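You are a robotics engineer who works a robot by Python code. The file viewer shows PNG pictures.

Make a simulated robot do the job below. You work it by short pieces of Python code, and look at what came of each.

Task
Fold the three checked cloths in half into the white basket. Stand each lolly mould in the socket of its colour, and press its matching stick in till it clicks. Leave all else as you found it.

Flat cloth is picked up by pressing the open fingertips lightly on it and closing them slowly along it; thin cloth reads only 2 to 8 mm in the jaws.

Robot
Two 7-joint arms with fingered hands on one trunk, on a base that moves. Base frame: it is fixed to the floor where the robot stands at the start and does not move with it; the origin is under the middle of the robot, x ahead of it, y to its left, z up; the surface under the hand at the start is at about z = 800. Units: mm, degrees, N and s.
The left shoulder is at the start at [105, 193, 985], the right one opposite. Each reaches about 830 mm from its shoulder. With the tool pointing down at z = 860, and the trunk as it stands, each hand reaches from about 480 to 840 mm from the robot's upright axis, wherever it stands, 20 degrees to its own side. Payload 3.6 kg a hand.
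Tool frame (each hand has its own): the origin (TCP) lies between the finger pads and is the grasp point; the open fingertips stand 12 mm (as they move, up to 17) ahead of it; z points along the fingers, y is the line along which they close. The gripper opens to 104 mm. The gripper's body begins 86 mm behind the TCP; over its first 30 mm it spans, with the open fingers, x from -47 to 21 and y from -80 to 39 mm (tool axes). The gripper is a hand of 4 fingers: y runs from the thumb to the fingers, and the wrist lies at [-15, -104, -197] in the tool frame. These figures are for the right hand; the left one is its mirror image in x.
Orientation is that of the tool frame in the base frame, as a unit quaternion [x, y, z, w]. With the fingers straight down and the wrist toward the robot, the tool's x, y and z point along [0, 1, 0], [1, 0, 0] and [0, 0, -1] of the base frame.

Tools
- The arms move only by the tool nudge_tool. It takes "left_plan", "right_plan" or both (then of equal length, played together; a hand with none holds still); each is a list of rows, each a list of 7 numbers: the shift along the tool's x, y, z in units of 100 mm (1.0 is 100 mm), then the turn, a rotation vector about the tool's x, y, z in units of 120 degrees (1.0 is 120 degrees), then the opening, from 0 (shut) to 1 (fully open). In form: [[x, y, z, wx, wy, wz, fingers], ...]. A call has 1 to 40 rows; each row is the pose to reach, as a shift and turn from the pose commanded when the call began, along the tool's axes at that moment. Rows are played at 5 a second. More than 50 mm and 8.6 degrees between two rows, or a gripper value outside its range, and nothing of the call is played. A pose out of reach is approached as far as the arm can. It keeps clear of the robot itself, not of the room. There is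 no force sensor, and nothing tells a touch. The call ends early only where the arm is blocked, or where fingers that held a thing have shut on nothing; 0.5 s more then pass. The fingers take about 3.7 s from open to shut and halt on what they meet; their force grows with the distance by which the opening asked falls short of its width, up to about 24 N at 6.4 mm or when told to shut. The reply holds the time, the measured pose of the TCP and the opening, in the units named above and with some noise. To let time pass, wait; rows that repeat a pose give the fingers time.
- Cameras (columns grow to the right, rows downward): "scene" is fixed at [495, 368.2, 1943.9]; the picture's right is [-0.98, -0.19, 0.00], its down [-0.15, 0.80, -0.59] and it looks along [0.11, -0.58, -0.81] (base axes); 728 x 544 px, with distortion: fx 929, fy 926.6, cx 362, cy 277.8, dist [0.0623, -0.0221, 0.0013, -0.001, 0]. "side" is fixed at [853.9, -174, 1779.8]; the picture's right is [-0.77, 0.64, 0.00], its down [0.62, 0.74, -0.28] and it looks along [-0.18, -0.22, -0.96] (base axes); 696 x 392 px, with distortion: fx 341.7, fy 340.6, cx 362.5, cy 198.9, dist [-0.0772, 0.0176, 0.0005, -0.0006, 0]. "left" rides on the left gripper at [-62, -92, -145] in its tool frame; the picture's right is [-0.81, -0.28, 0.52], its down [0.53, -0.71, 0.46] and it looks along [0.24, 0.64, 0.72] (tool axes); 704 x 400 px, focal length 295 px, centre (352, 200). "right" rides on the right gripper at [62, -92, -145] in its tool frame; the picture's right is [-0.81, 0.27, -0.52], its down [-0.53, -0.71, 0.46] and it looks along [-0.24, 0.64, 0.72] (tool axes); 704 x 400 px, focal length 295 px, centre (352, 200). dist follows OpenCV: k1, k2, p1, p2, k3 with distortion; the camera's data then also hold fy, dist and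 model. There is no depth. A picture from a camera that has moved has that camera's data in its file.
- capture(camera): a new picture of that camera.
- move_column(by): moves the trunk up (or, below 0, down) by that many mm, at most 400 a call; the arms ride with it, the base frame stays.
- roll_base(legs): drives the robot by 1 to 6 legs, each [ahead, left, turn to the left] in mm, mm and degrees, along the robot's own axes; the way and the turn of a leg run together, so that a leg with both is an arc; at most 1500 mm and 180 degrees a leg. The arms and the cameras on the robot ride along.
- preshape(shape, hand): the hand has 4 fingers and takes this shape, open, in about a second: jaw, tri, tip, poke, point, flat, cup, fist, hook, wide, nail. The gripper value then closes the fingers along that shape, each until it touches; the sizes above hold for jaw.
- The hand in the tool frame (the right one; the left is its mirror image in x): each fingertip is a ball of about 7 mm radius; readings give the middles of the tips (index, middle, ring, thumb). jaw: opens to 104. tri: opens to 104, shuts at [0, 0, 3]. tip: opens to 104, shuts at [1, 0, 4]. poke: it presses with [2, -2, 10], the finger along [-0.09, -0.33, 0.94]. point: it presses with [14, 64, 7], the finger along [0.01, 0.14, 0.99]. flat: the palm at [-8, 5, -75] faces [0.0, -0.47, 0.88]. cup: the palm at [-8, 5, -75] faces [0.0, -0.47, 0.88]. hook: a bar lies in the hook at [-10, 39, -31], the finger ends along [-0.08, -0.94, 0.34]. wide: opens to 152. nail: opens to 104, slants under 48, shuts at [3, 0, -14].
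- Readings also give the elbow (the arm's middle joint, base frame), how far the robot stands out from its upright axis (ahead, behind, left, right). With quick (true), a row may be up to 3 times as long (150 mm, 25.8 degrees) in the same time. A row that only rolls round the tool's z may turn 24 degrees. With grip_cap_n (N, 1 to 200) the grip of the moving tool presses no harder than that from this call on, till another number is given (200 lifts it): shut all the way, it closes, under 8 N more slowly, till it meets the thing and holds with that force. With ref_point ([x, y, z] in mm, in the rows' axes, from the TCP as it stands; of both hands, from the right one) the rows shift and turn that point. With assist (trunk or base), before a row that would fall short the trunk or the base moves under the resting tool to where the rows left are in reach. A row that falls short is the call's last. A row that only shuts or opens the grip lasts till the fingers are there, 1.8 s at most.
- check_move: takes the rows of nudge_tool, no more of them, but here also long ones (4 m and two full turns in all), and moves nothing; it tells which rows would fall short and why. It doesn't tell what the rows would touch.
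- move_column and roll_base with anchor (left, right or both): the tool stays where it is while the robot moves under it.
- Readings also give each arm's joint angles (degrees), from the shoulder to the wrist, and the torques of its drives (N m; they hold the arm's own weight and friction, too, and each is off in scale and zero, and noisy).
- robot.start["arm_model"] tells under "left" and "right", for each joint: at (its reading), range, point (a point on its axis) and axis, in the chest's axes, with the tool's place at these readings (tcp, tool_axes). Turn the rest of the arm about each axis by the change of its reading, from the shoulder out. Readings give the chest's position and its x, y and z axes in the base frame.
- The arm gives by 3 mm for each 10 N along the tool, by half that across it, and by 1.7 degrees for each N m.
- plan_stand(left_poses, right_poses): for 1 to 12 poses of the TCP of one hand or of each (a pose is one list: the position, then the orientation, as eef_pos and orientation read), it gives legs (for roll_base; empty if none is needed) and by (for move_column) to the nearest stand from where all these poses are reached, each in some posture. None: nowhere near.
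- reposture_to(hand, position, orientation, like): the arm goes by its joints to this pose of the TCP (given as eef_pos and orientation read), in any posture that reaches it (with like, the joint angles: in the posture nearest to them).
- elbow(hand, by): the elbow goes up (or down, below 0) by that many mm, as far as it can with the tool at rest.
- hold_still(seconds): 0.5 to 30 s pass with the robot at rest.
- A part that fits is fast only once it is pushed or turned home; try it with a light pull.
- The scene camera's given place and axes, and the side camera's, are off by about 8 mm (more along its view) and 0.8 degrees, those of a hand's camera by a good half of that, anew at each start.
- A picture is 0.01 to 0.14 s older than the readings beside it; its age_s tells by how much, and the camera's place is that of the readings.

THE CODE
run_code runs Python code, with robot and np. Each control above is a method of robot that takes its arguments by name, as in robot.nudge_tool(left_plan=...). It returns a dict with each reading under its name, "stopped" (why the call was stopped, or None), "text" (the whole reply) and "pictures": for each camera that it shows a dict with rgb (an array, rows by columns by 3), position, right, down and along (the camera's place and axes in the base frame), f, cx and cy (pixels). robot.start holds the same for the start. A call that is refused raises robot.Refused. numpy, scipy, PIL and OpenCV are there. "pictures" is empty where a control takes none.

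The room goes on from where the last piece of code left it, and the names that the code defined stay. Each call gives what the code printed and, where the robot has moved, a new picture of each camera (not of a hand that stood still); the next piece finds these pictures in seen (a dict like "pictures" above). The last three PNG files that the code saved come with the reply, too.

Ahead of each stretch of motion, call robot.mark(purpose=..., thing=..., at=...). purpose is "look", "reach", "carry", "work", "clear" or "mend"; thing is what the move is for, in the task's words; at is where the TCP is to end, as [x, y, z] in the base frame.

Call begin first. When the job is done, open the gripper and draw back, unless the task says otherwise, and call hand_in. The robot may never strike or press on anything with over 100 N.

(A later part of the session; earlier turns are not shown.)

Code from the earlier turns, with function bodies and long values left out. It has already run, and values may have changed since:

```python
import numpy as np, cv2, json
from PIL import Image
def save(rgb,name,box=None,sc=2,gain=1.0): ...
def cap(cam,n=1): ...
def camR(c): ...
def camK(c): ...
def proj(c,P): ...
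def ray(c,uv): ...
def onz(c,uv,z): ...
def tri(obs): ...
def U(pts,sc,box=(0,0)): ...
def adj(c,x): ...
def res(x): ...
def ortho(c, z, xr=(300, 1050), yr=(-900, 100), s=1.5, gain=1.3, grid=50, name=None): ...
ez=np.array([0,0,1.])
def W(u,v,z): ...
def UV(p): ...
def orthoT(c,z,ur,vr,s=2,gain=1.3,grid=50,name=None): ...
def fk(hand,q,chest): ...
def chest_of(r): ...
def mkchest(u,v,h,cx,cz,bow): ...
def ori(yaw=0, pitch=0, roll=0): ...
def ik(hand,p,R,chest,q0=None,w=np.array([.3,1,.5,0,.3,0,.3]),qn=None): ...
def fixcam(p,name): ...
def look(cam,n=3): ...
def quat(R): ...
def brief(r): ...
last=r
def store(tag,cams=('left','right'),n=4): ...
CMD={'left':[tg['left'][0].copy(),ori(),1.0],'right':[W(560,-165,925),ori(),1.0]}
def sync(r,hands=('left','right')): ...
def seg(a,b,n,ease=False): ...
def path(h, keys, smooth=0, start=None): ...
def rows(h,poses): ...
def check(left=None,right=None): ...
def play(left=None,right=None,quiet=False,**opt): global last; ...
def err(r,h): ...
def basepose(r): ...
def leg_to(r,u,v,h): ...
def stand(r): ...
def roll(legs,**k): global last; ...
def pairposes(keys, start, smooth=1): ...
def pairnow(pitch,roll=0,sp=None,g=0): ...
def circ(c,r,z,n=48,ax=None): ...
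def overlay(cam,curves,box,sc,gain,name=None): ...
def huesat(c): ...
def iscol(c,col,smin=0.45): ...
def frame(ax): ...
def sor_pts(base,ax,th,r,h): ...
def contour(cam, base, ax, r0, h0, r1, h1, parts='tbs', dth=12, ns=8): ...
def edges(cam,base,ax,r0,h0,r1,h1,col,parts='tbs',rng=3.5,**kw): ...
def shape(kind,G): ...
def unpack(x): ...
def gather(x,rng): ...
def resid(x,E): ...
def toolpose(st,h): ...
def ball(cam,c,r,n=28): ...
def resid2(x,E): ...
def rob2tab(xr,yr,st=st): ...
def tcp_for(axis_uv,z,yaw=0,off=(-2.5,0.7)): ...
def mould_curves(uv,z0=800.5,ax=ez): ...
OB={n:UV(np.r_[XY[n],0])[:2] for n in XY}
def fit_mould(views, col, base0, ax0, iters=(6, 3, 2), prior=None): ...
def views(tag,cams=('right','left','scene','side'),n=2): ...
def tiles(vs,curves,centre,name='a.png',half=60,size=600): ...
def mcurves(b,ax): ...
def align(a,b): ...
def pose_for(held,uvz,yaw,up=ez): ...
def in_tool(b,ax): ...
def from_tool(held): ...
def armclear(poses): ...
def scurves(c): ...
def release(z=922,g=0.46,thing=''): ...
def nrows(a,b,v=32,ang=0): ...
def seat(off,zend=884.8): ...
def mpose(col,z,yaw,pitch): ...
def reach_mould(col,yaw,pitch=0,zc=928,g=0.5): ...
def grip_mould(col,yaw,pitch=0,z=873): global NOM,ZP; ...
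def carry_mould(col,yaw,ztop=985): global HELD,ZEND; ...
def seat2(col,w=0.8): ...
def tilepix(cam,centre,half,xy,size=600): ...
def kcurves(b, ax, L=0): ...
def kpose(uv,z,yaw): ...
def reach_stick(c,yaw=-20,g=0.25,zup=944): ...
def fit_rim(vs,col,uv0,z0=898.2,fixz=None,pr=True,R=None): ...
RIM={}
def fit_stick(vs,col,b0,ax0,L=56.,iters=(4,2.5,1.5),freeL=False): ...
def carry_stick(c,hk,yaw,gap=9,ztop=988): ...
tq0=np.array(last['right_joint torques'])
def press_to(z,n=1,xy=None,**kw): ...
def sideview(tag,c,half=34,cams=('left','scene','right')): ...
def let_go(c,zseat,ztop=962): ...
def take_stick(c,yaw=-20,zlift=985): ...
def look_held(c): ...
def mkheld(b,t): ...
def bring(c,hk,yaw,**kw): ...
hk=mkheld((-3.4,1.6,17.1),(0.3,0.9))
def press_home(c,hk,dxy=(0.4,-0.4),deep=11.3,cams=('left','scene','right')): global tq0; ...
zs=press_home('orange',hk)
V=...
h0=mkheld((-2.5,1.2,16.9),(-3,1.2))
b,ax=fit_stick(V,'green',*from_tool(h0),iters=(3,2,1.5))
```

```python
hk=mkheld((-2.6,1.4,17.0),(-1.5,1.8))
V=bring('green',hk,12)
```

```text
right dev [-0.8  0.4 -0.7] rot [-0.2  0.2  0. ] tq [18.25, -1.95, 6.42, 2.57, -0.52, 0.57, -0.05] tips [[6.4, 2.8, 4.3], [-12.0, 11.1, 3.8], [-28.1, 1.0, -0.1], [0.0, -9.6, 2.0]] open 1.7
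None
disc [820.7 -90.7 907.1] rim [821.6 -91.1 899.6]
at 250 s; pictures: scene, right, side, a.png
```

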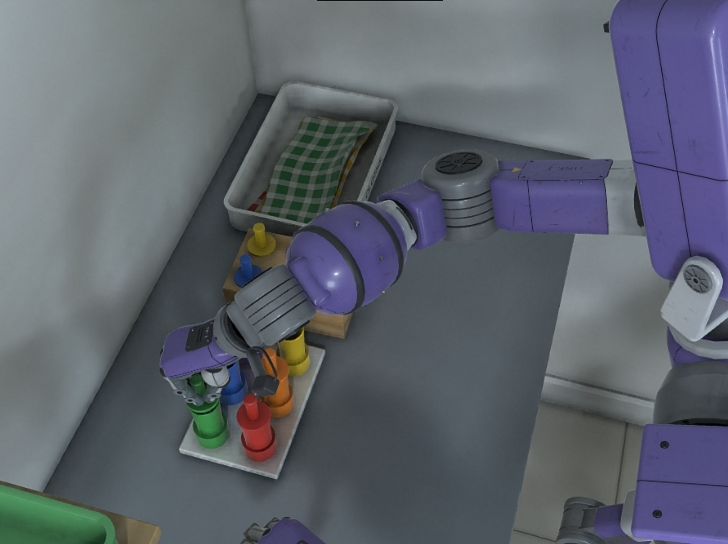

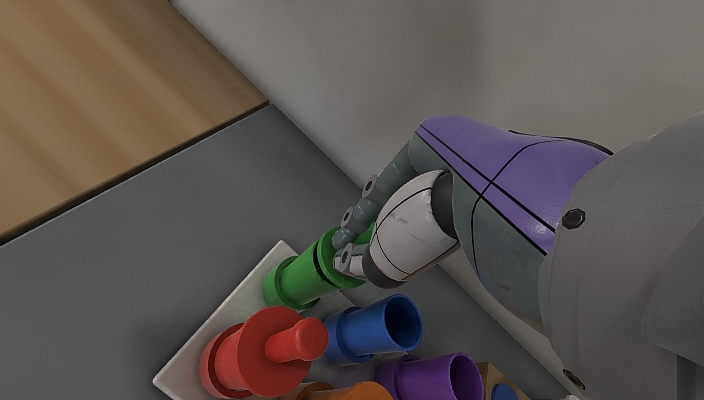

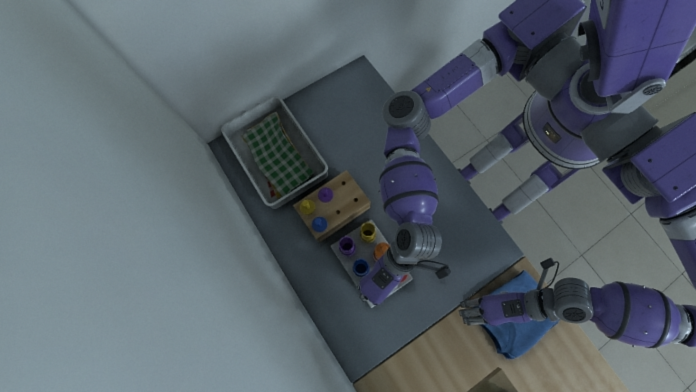

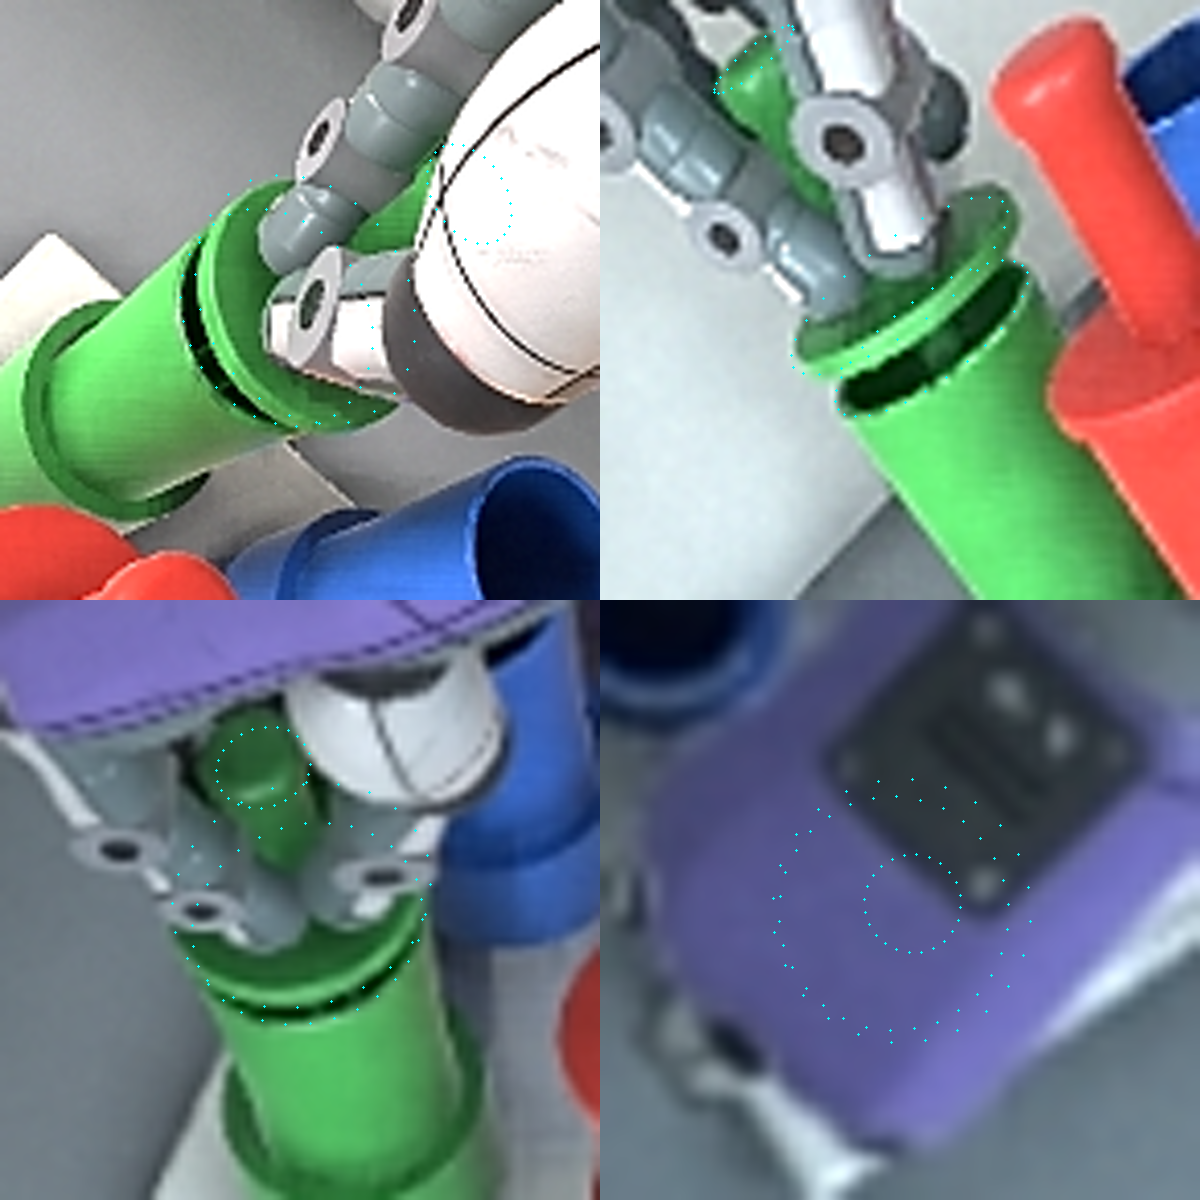

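```python
zs=press_home('green',hk,dxy=(0.5,0.2))
```

```text
pressed z 914.9 dtq [-10.2   3.2  -5.7  -3.3   1.1  -1.5  -0.2] None
right dev [-1.4  2.7 10.4] rot [ 0.4 -0.1  0.1] tq [8.03, 1.2, 0.73, -0.7, 0.59, -0.94, -0.24] tips [[7.3, 1.9, 2.9], [-11.5, 8.2, 4.2], [-28.3, -0.1, 0.0], [2.8, -8.5, 1.4]] open 1.2
cmd 920.9 z 919.6 dtq [ 0.9 -0.1  0.   0.4  0.1 -0.1  0.1] None
right dev [-0.7  0.5 -1.3] rot [-0.2  0.2  0. ] tq [19.2, -2.03, 6.46, 3.01, -0.47, 0.45, 0.03] tips [[8.3, 2.0, 2.8], [-12.6, 11.4, 4.9], [-28.3, -0.1, 0.0], [2.8, -8.5, 1.4]] open 0.7
at 253 s; pictures: scene, right, side, a.png
```

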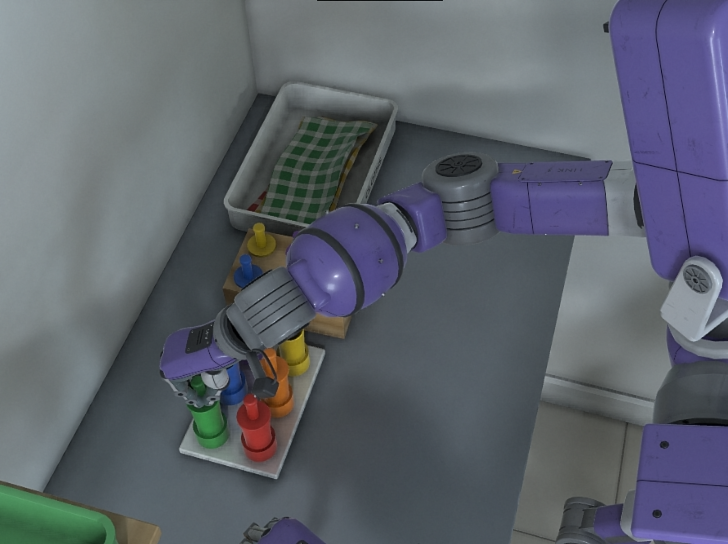

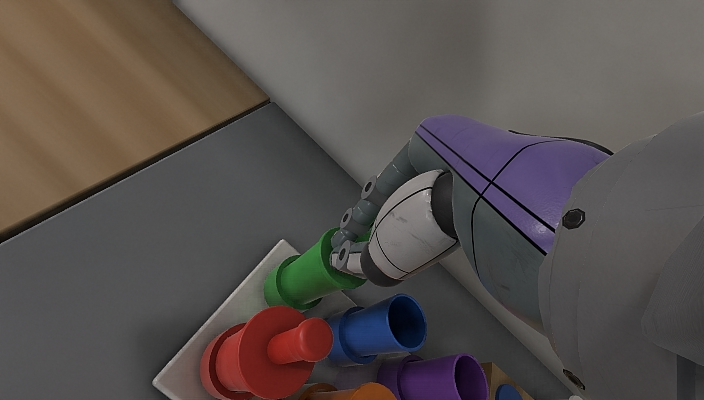

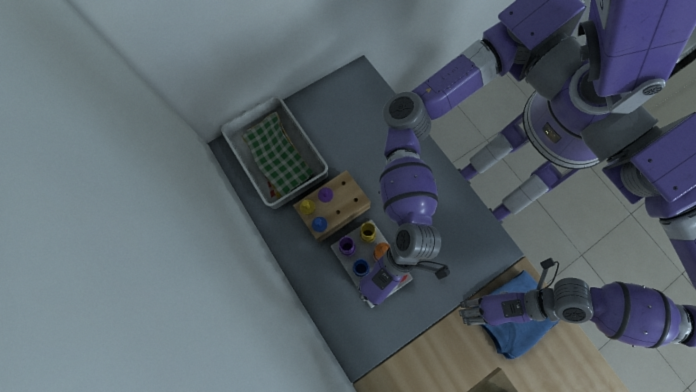

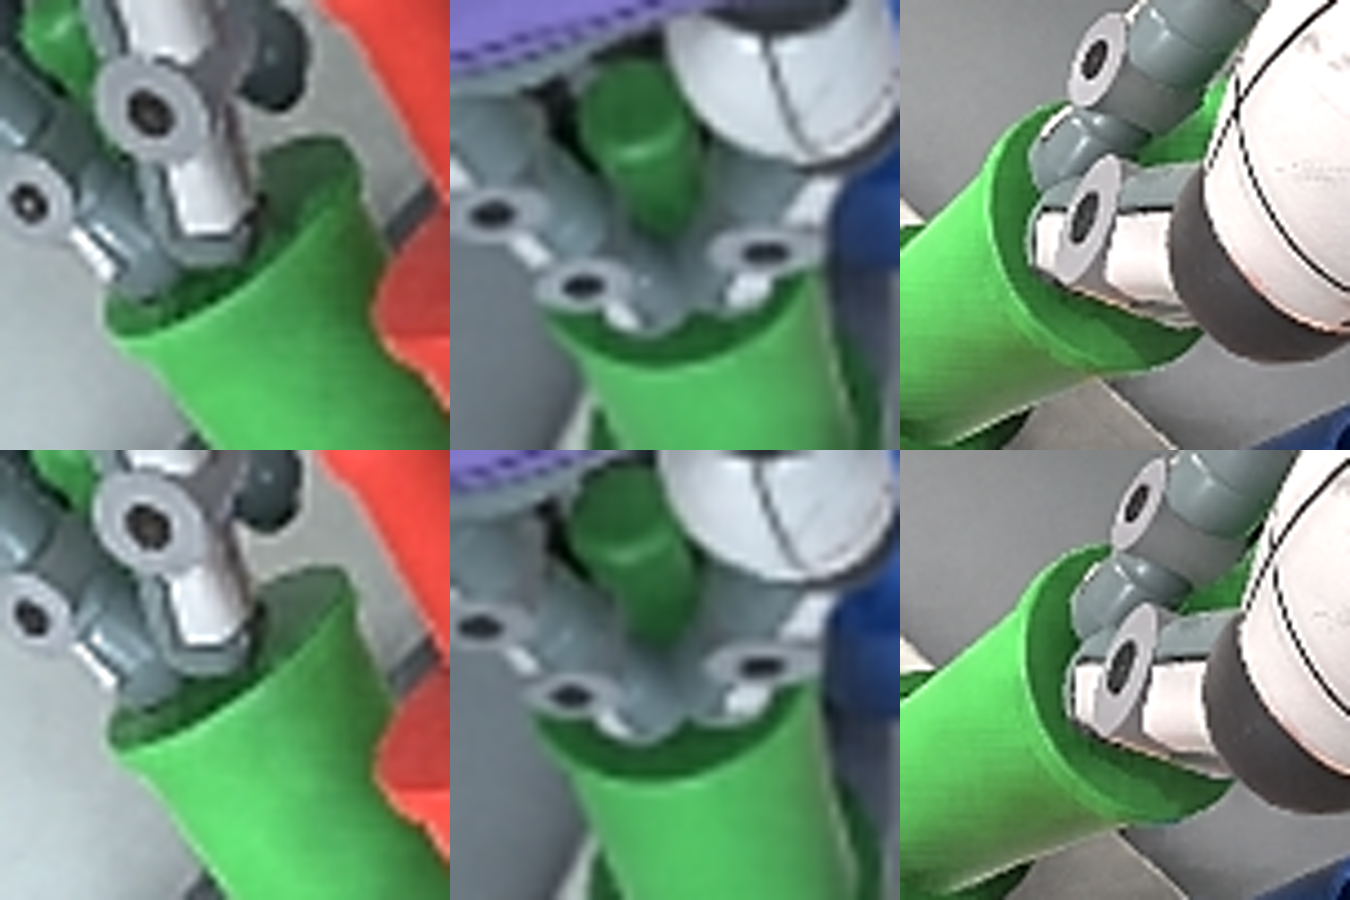

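```python
r=let_go('green',zs)
HX=np.array([-2.6,0.7,0])
def reach_stick(c,yaw=-20,g=0.25,zpre=935):
    p,R=kpose(OB['k_'+c],882.3,yaw); s=UV(CMD['right'][0]); p=np.array(p)
    robot.mark(purpose='reach',thing=c+' stick',at=W(*p).round().tolist())
    n=nrows(p[:2],s[:2],36)
    return path('right',[((p[0],p[1],zpre),R,g,n+1),((p[0],p[1],905),None,g,2),(tuple(p),None,g,2)],smooth=1)
def take_stick(c,yaw=-20,zlift=985,zpre=935,cap=13):
    pl=reach_stick(c,yaw,zpre=zpre); print([UV(q[0]).round() for q in pl])
    r=play(right=pl,quiet=True); err(r,'right')
    if r['stopped'] or np.linalg.norm(np.array(r['right_eef_pos'])-pl[-1][0])>2.5: print('STOP',r['stopped']); return False
    r=play(right=path('right',[(None,None,0.0,1)]),quiet=True,grip_cap_n=cap); err(r,'right')
    if r['stopped'] or not 3<r['right_opening']<12: print('STOP',r['stopped']); return False
    p=UV(CMD['right'][0])
    robot.mark(purpose='carry',thing=c+' stick',at=W(*OB['s_'+c],915).round().tolist())
    r=play(right=path('right',[((p[0],p[1],895),None,None,1),((p[0],p[1],zlift),None,None,3)]),quiet=True); err(r,'right'); print(r['stopped'])
    return True
if take_stick('blue',yaw=-5,zpre=940):
    V,h=look_held('blue')
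    for c in ('blue','purple','yellow'): fit_rim(V,c,UV(RIM[c])[:2])
```

```text
None 26.6 [818.7 -87.9 961. ]
[array([ 823., -116.,  959.]), array([ 827., -145.,  956.]), array([ 831., -173.,  954.]), array([ 835., -201.,  951.]), array([ 838., -229.,  948.]), array([ 842., -257.,  946.]), array([ 846., -286.,  943.]), array([ 849., -307.,  936.]), array([ 849., -314.,  922.]), array([ 849., -314.,  907.]), array([ 849., -314.,  894.]), array([ 849., -314.,  882.])]
right dev [-0.6  0.2 -0.8] rot [-0.3  0.2  0.2] tq [17.13, 1.61, 6.44, 2.47, -0.45, 0.51, 0.03] tips [[5.8, 20.3, 4.6], [-10.8, 20.3, 3.0], [-27.8, 21.1, -0.4], [-0.3, -21.3, 3.2]] open 26.9
right dev [-0.8  0.1 -0.3] rot [-0.4  0.1  0.2] tq [16.68, 1.81, 5.89, 2.75, -0.24, 0.35, 0.03] tips [[6.5, 12.4, 2.1], [-10.8, 7.7, 3.8], [-28.3, 9.0, 1.0], [3.0, -10.3, 1.2]] open 12.7
STOP None
at 261 s; pictures: scene, right, side
```

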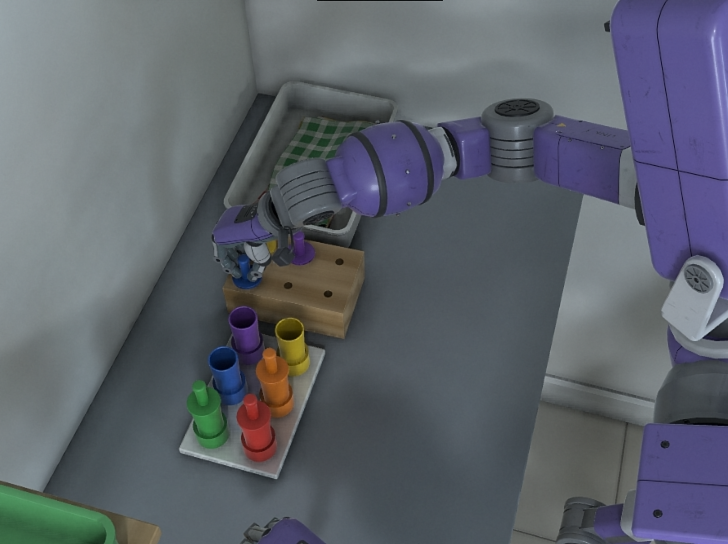

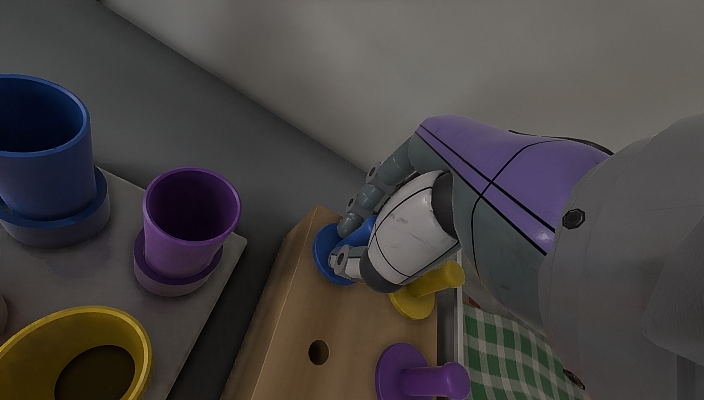

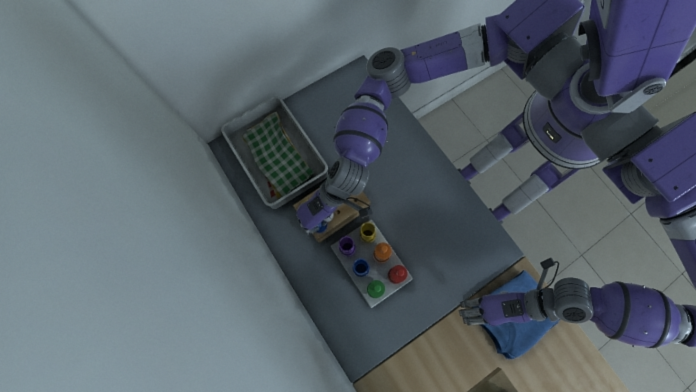

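```python
def lift_stick(c,zlift=985):
    p=UV(CMD['right'][0])
    robot.mark(purpose='carry',thing=c+' stick',at=W(*OB['s_'+c],915).round().tolist())
    r=play(right=path('right',[((p[0],p[1],895),None,None,1),((p[0],p[1],zlift),None,None,3)]),quiet=True); err(r,'right'); print(r['stopped'])
lift_stick('blue')
V,h=look_held('blue')
for c in ('blue','purple','yellow'): fit_rim(V,c,UV(RIM[c])[:2])
```

```text
right dev [-0.8  0.4 -1.2] rot [-0.2  0.2  0.2] tq [18.81, 0.6, 6.82, 1.97, -0.47, 0.59, -0.04] tips [[6.5, 14.4, 4.0], [-11.2, 0.8, 2.7], [-27.7, 3.6, 2.8], [-1.9, -9.2, 1.5]] open 5.0
None
blue disc [ 852.  -313.   965.5] tilt [2.1 5.1] L,r [56.   3.9] sd [0.2 0.2 0.5] [0.3 0.3] [('right', 'd', 16), ('right', 'b', 10), ('right', 'h', 9), ('scene', 'd', 12), ('scene', 'b', 17), ('scene', 'h', 10)]
in tool [ 0.6  3.3 18.3] [5.  1.4]
blue rim [ 821.4 -159.1  899.8] off [-0.8 -0.3] [('right', 22), ('left', 18), ('scene', 28), ('side', 25)]
purple rim [ 820.9 -227.6  898.2] off [-0.4 -0.7] [('right', 12), ('left', 7), ('scene', 24), ('side', 7)]
yellow rim [ 753.  -226.5  899. ] off [-0.4  0.1] [('right', 14), ('left', 6), ('scene', 21), ('side', 15)]
at 262 s; pictures: scene, right, side, a.png
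```

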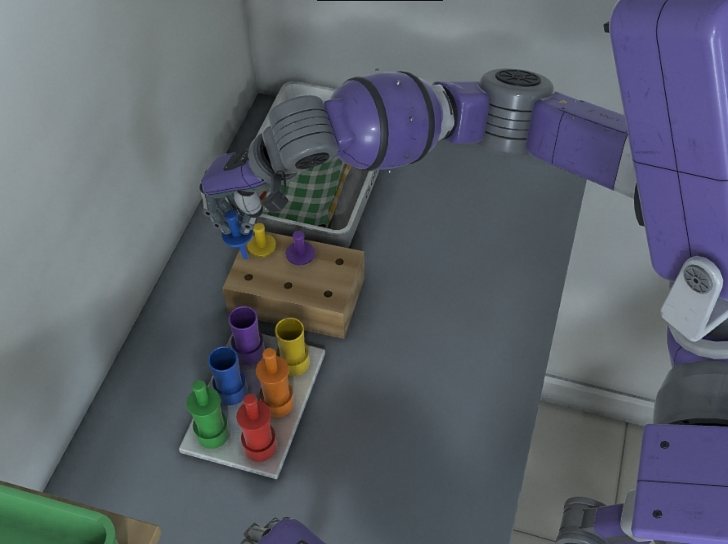

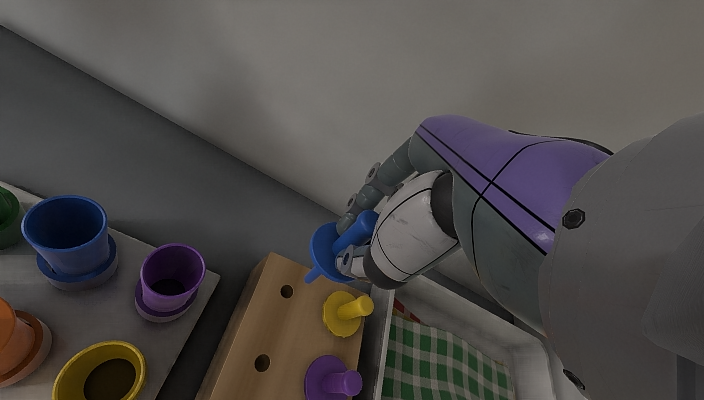

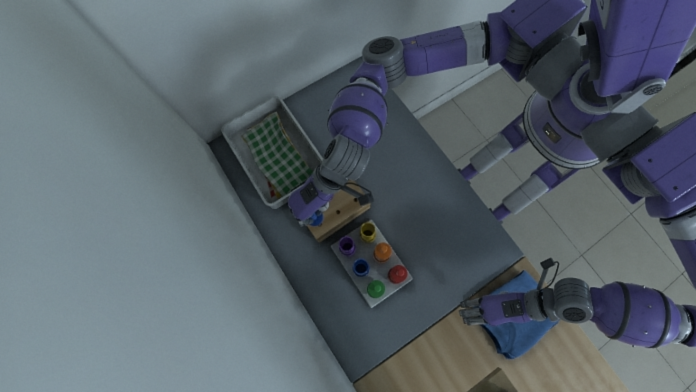

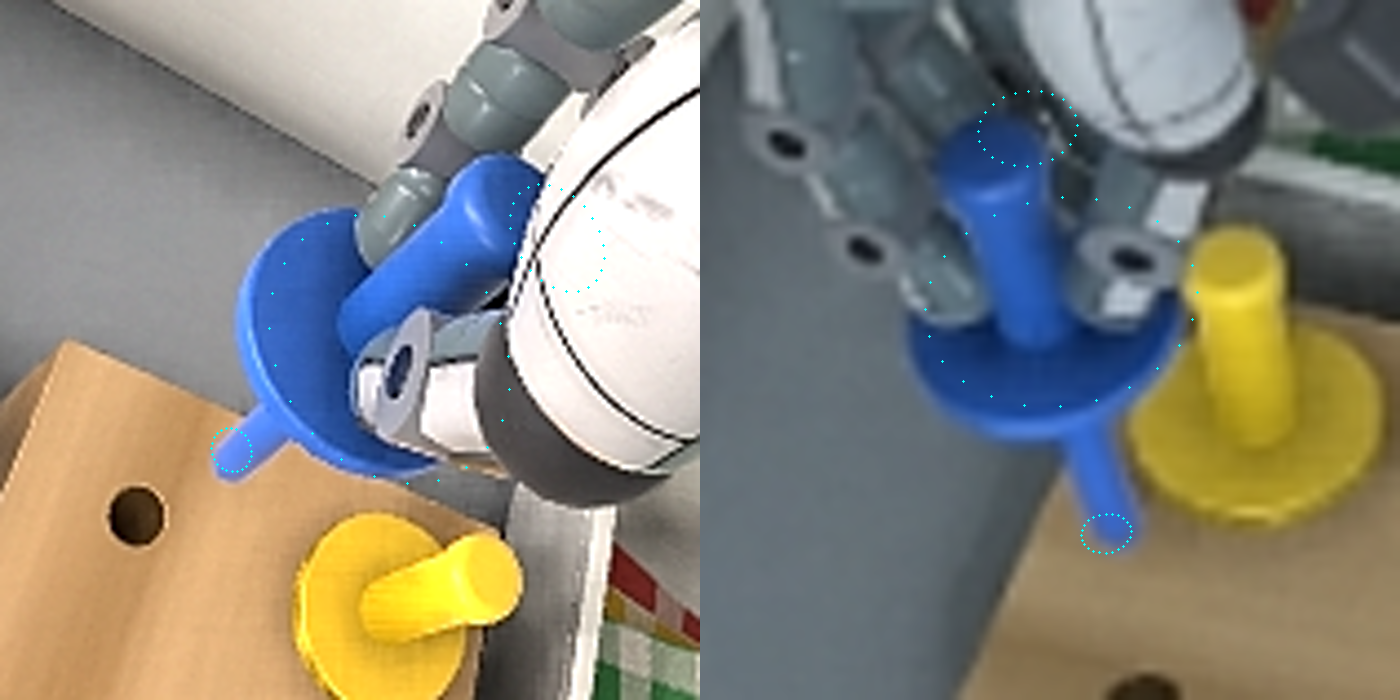

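```python
b,ax=fit_stick(V,'blue',*from_tool(h),iters=(3,2,1.5)); h=in_tool(b,ax)
tiles([V[0],V[2]],kcurves(b,ax,56),b-5*ez,'a.png',half=55,size=700)
```

```text
blue disc [ 852.2 -313.2  964.9] tilt [2.2 5.1] L,r [56.   3.9] sd [0.2 0.2 0.5] [0.3 0.3] [('right', 'd', 16), ('right', 'b', 10), ('right', 'h', 10), ('scene', 'd', 12), ('scene', 'b', 17), ('scene', 'h', 11)]
in tool [ 0.5  3.6 18.9] [5.  1.6]
at 262 s; pictures: a.png
```

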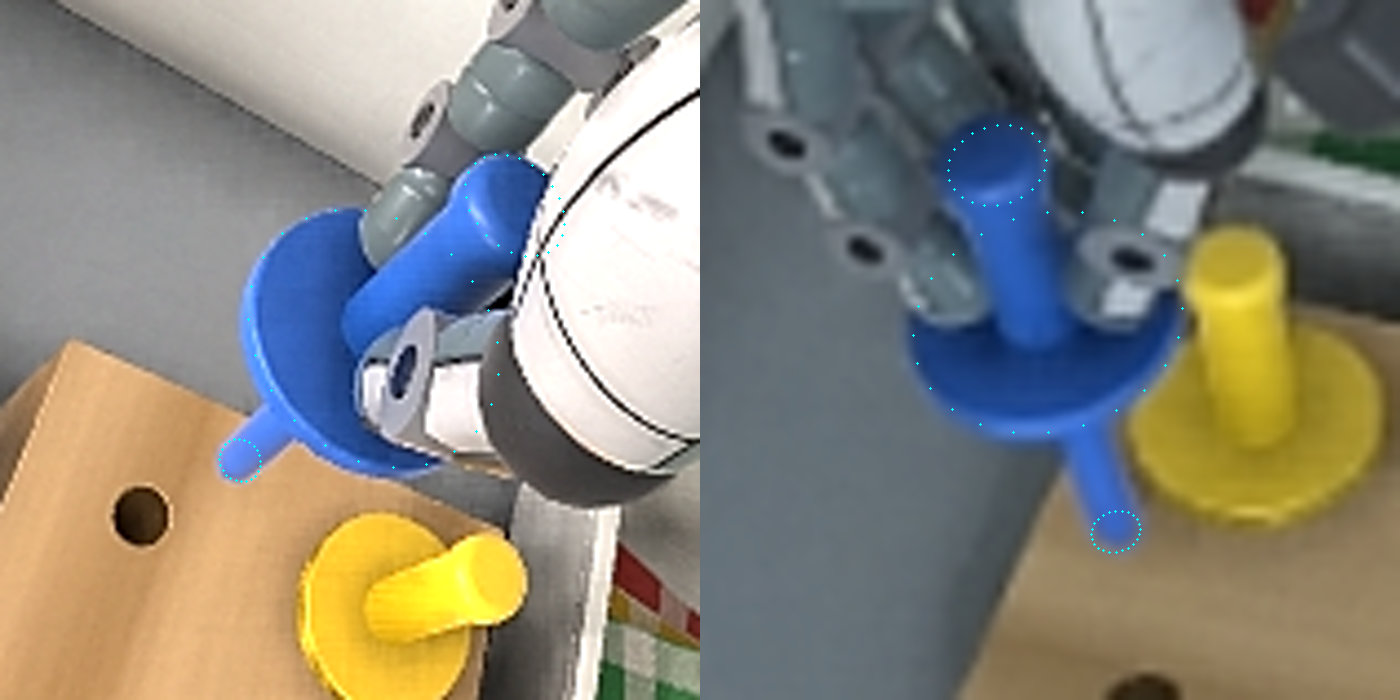

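```python
hk=mkheld((0.6,3.6,18.5),(5.0,1.6))
RIM['blue']=W(822.8,-158.8,899.3)
V=bring('blue',hk,12,ztop=992)
```

```text
right dev [-0.4  0.7 -1. ] rot [-0.1  0.2 -0.2] tq [17.93, -0.42, 6.69, 2.95, -0.44, 0.61, 0.02] tips [[5.9, 13.6, 4.7], [-10.9, 1.3, 3.3], [-27.7, 3.6, 2.8], [-0.3, -9.3, 2.2]] open 5.0
None
disc [ 822.3 -158.1  906.8] rim [ 822.8 -158.8  899.3]
at 264 s; pictures: scene, right, side, a.png
```

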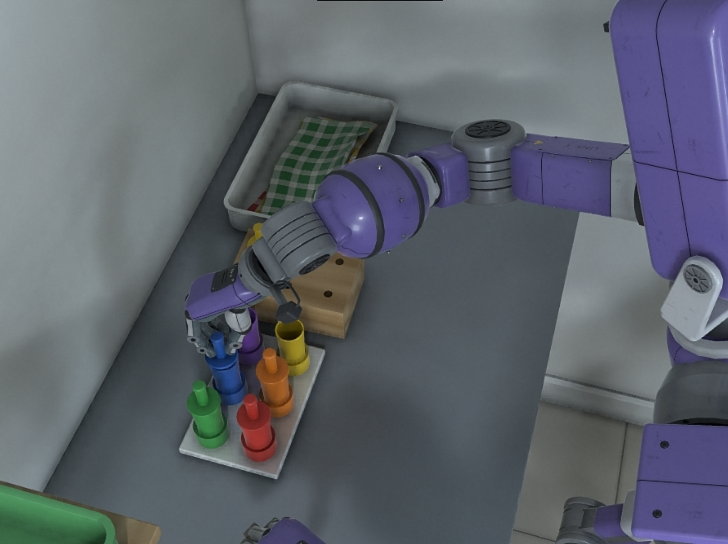

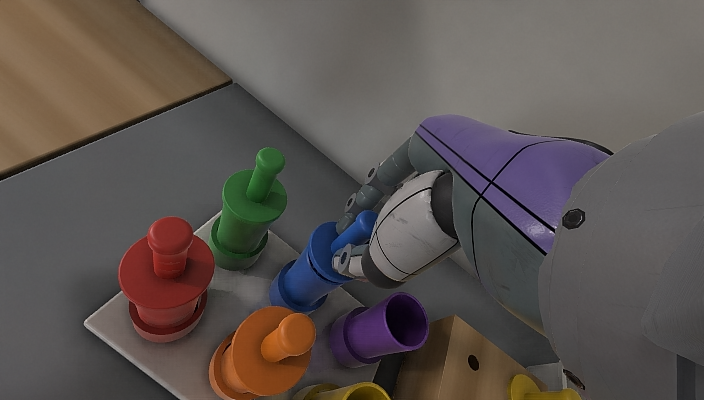

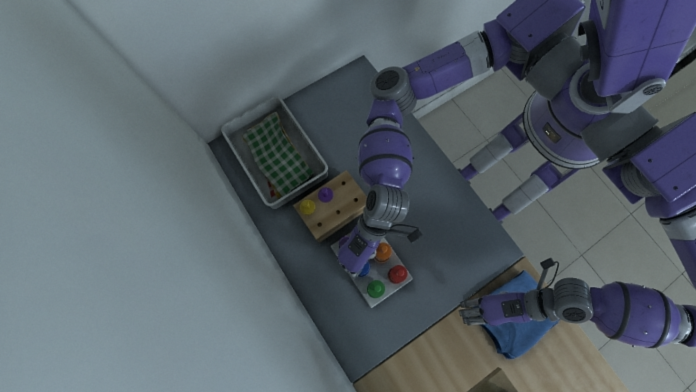

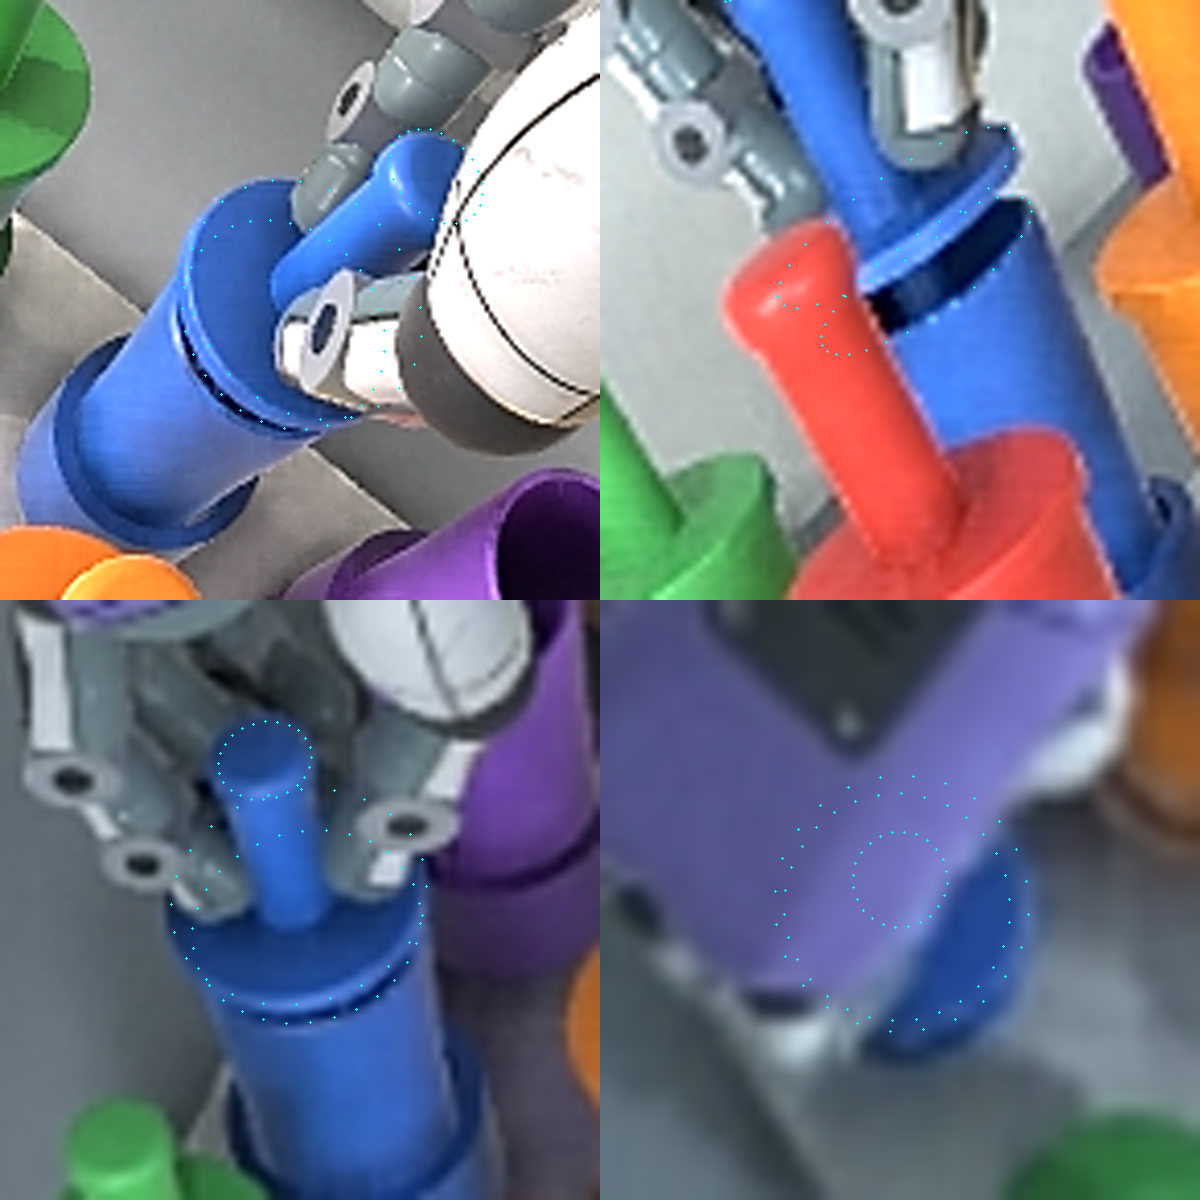

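```python
def press_home(c,hk,dxy=(0.4,-0.4),deep=11.3,cams=('left','scene','right')):
    global tq0
    p=UV(CMD['right'][0])+np.r_[dxy,0]; tq0=np.array(last['right_joint torques']); zc=p[2]-9
    robot.mark(purpose='work',thing=c+' stick',at=W(p[0],p[1],zc).round().tolist())
    r=play(right=path('right',[((p[0],p[1],zc+1),None,None,1),((p[0],p[1],zc-deep),None,None,3)]),quiet=True)
    zs=r['right_eef_pos'][2]; print('pressed z',zs,'nominal',zc,'dtq',(np.array(r['right_joint torques'])-tq0).round(1),r['stopped']); err(r,'right')
    dv=zs-CMD['right'][0][2]
    if dv<9.3 and zc-zs<7 and not r['stopped']:
        r=press_to(zs-10.8); zs=r['right_eef_pos'][2]
    V,i1=sideview('p'+c,c,cams=cams)
    if zc-zs>7 or r['stopped']:
        Image.fromarray(i1).save('a.png'); print('CHECK'); return zs
    press_to(zs+6,2); V,i2=sideview('q'+c,c,cams=cams)
    Image.fromarray(np.vstack([i1,i2])).save('a.png'); return zs
zs=press_home('blue',hk,dxy=(0.2,-0.8),deep=12)
```

```text
pressed z 914.7 nominal 917.0705763661535 dtq [-9.3  1.4 -5.6 -2.6  0.9 -1.5 -0.2] None
right dev [-0.3  0.9  9.6] rot [ 0.2 -0.4 -0.1] tq [8.64, 0.97, 1.06, 0.32, 0.47, -0.94, -0.14] tips [[6.7, 13.3, 2.8], [-10.9, 1.3, 3.3], [-27.7, 3.6, 2.8], [0.1, -10.1, 2.4]] open 5.5
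cmd 920.7 z 919.7 dtq [ 0.9 -0.3  0.2  0.1  0.   0.1 -0. ] None
right dev [-1.1  0.3 -1. ] rot [-0.1  0.2 -0. ] tq [18.81, -0.7, 6.86, 3.01, -0.41, 0.66, 0.01] tips [[5.5, 13.9, 3.8], [-10.9, 2.6, 4.5], [-27.7, 3.6, 2.8], [0.1, -10.1, 2.4]] open 4.3
at 266 s; pictures: scene, right, side, a.png
```

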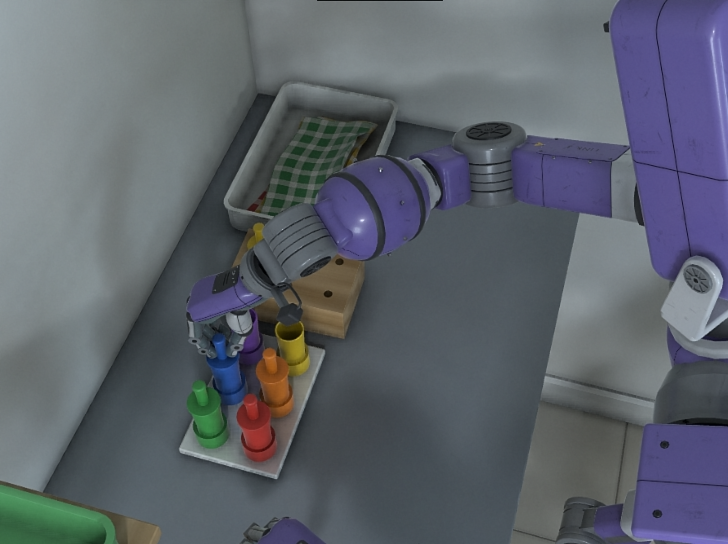

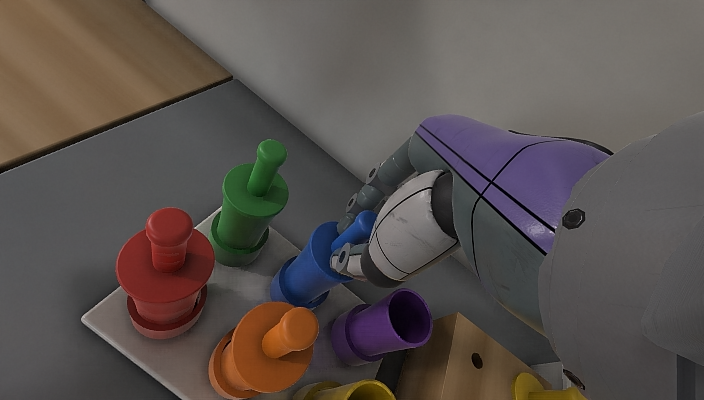

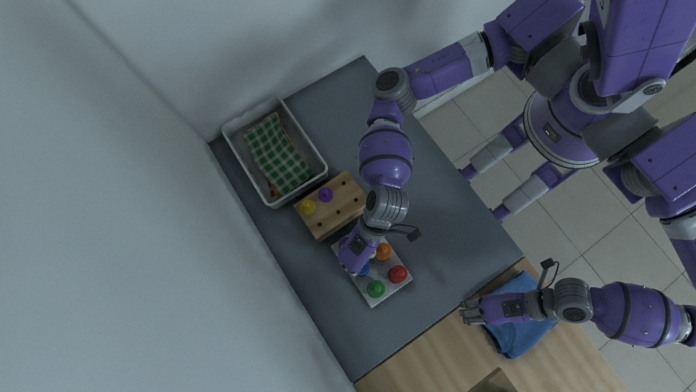

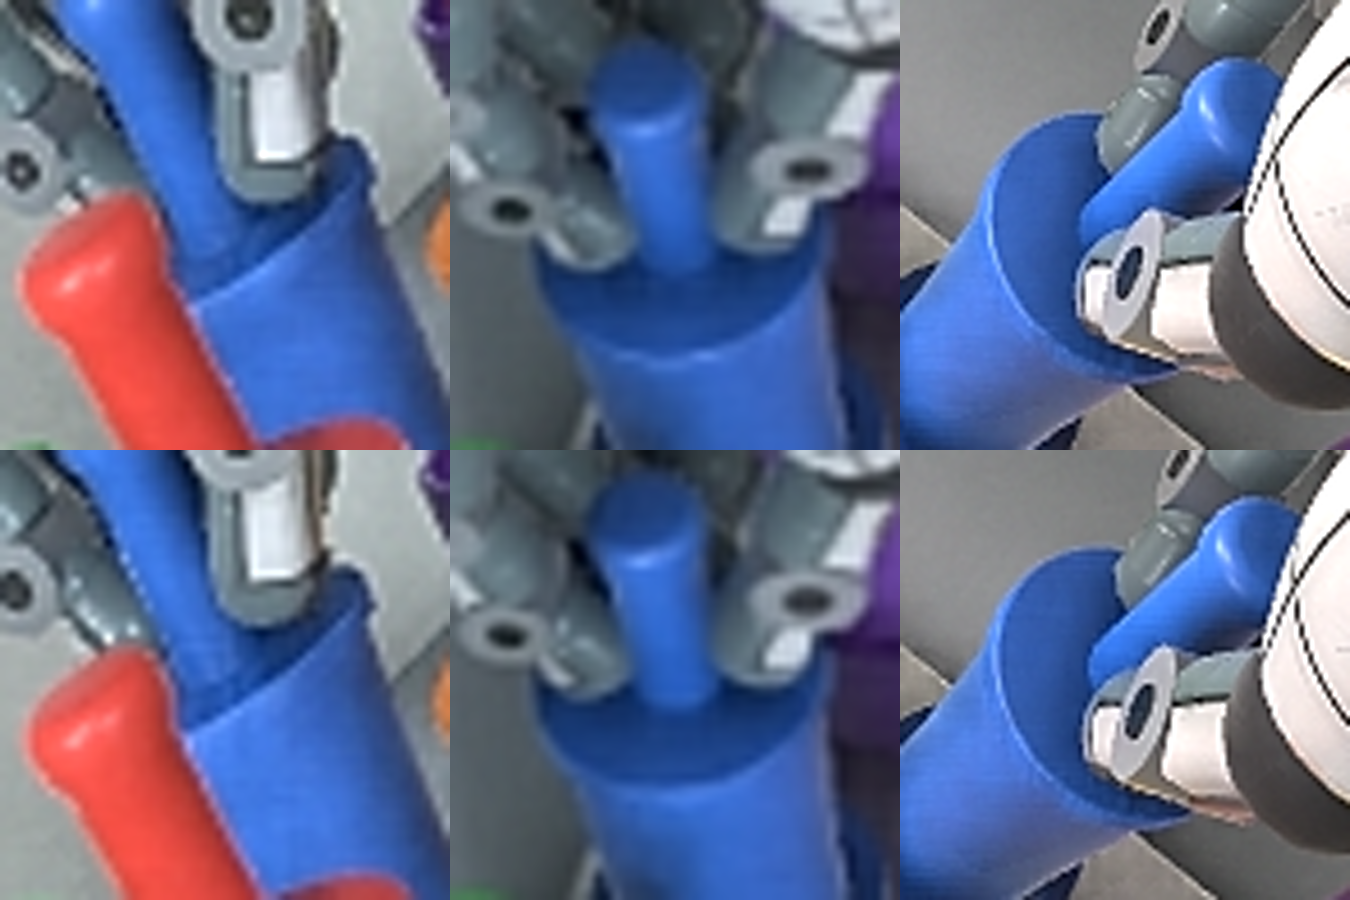

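```python
def let_go(c,zseat,ztop=962,g=0.25):
    p=UV(CMD['right'][0])
    r=play(right=path('right',[((p[0],p[1],zseat),None,None,1)]),quiet=True)
    robot.mark(purpose='clear',thing=c+' stick',at=W(p[0],p[1],ztop).round().tolist())
    r=play(right=path('right',[(None,None,g,1),((p[0],p[1],zseat+12),None,None,1),((p[0],p[1],ztop),None,None,2)]),quiet=True); print(r['stopped'],r['right_opening'],UV(np.array(r['right_eef_pos'])))
    return r
def take_stick(c,yaw=-20,zlift=985,zpre=935,cap=16):
    pl=reach_stick(c,yaw,zpre=zpre); print([UV(q[0]).round() for q in pl])
    r=play(right=pl,quiet=True); err(r,'right')
    if r['stopped'] or np.linalg.norm(np.array(r['right_eef_pos'])-pl[-1][0])>2.5: print('STOP',r['stopped']); return False
    r=play(right=path('right',[(None,None,0.0,1)]),quiet=True,grip_cap_n=cap); err(r,'right')
    if r['stopped'] or not 2<r['right_opening']<15: print('STOP',r['stopped']); return False
    lift_stick(c,zlift); return True
r=let_go('blue',915.3,ztop=964,g=0.28)
HX=np.array([-2.5,1.0,0])
if take_stick('purple',yaw=-20,zpre=938):
    V,h=look_held('purple')
    for c in ('purple','yellow'): fit_rim(V,c,UV(RIM[c])[:2])
```

```text
None 31.9 [ 818.3 -162.   963.6]
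[array([ 815., -193.,  960.]), array([ 811., -223.,  957.]), array([ 807., -254.,  953.]), array([ 803., -284.,  949.]), array([ 799., -315.,  945.]), array([ 795., -345.,  942.]), array([ 792., -368.,  935.]), array([ 791., -375.,  922.]), array([ 791., -375.,  906.]), array([ 791., -375.,  894.]), array([ 791., -375.,  882.])]
right dev [-0.9  0.3 -0.6] rot [-0.1  0.1  0.1] tq [14.94, 3.31, 6.86, 2.69, -0.56, 0.28, 0.03] tips [[5.9, 19.8, 3.9], [-11.8, 19.8, 3.7], [-27.2, 20.4, 0.2], [0.5, -21.1, 2.6]] open 28.1
right dev [-1.   0.2  0. ] rot [-0.1  0.1  0.1] tq [14.92, 3.0, 6.38, 2.31, -0.41, 0.2, -0.02] tips [[5.9, 13.0, 2.4], [-10.8, 10.1, 3.9], [-27.7, 9.2, 0.0], [2.5, -9.1, 1.6]] open 11.0
right dev [-1.2  0.5 -0.1] rot [-0.2  0.   0.1] tq [15.92, 1.59, 7.09, 1.66, -0.53, 0.3, -0.05] tips [[5.2, 12.0, 1.4], [-10.8, 10.1, 3.9], [-27.4, 7.6, 0.0], [0.1, -9.0, 1.6]] open 11.0
None
purple disc [ 792.1 -377.5  967.8] tilt [-0.9  0.1] L,r [56.   3.7] sd [0.2 0.4 0.7] [0.3 0.4] [('right', 'd', 13), ('right', 'b', 13), ('right', 'h', 8), ('scene', 'd', 7), ('scene', 'b', 20), ('scene', 'h', 8)]
in tool [-1.6  2.9 17.1] [-0.3 -0.8]
purple rim [ 821.1 -227.7  898.4] off [-0.2 -0.7] [('right', 7), ('left', 7), ('scene', 24), ('side', 9)]
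yellow rim [ 752.5 -226.4  899. ] off [-0.9  0.2] [('right', 19), ('left', 5), ('scene', 20), ('side', 12)]
at 275 s; pictures: scene, right, side, a.png
```

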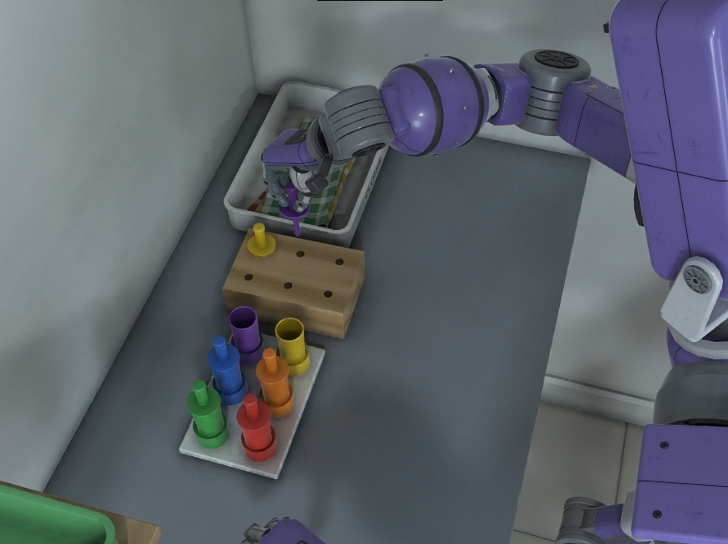

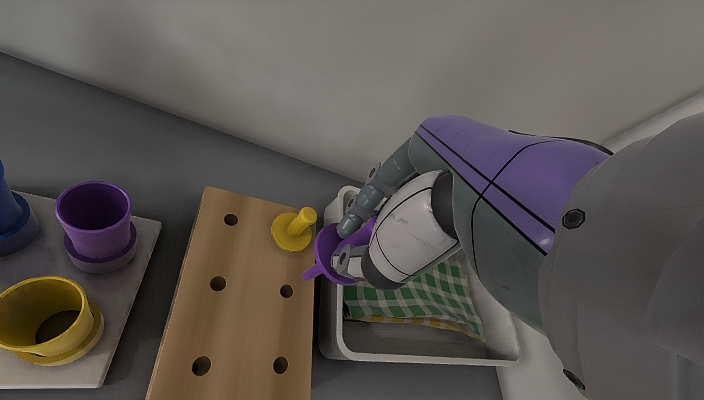

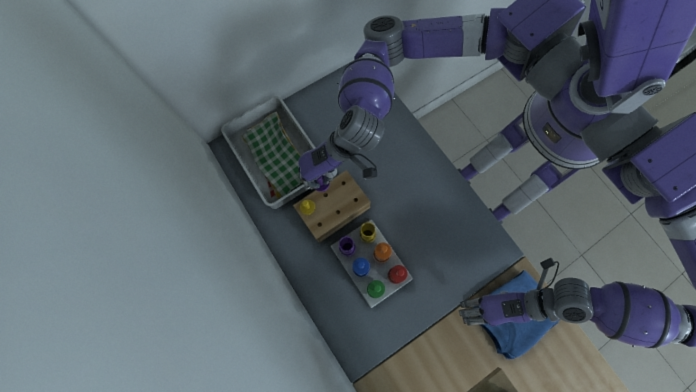

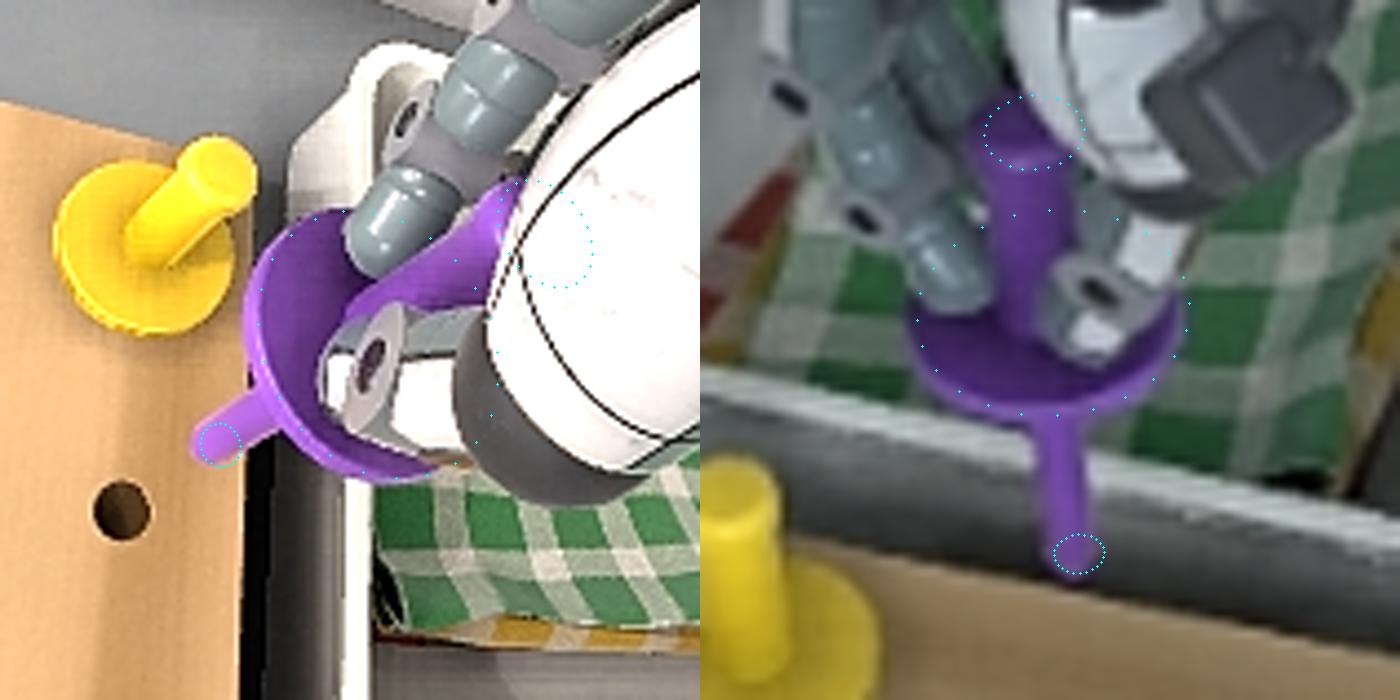

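```python
hk=mkheld((-1.6,3.2,17.0),(-0.3,-0.3))
RIM['purple']=W(821.1,-227.6,898.5)
V=bring('purple',hk,-5)
```

```text
right dev [-0.6  0.3 -0.7] rot [-0.1 -0.  -0. ] tq [17.64, 0.76, 7.01, 2.84, -0.51, 0.34, -0.05] tips [[5.6, 11.3, 3.6], [-10.8, 10.1, 3.9], [-28.3, 7.2, 0.1], [0.6, -10.5, 3.0]] open 7.7
None
disc [ 820.5 -227.4  907.1] rim [ 821.1 -227.6  898.5]
at 278 s; pictures: scene, right, side, a.png
```

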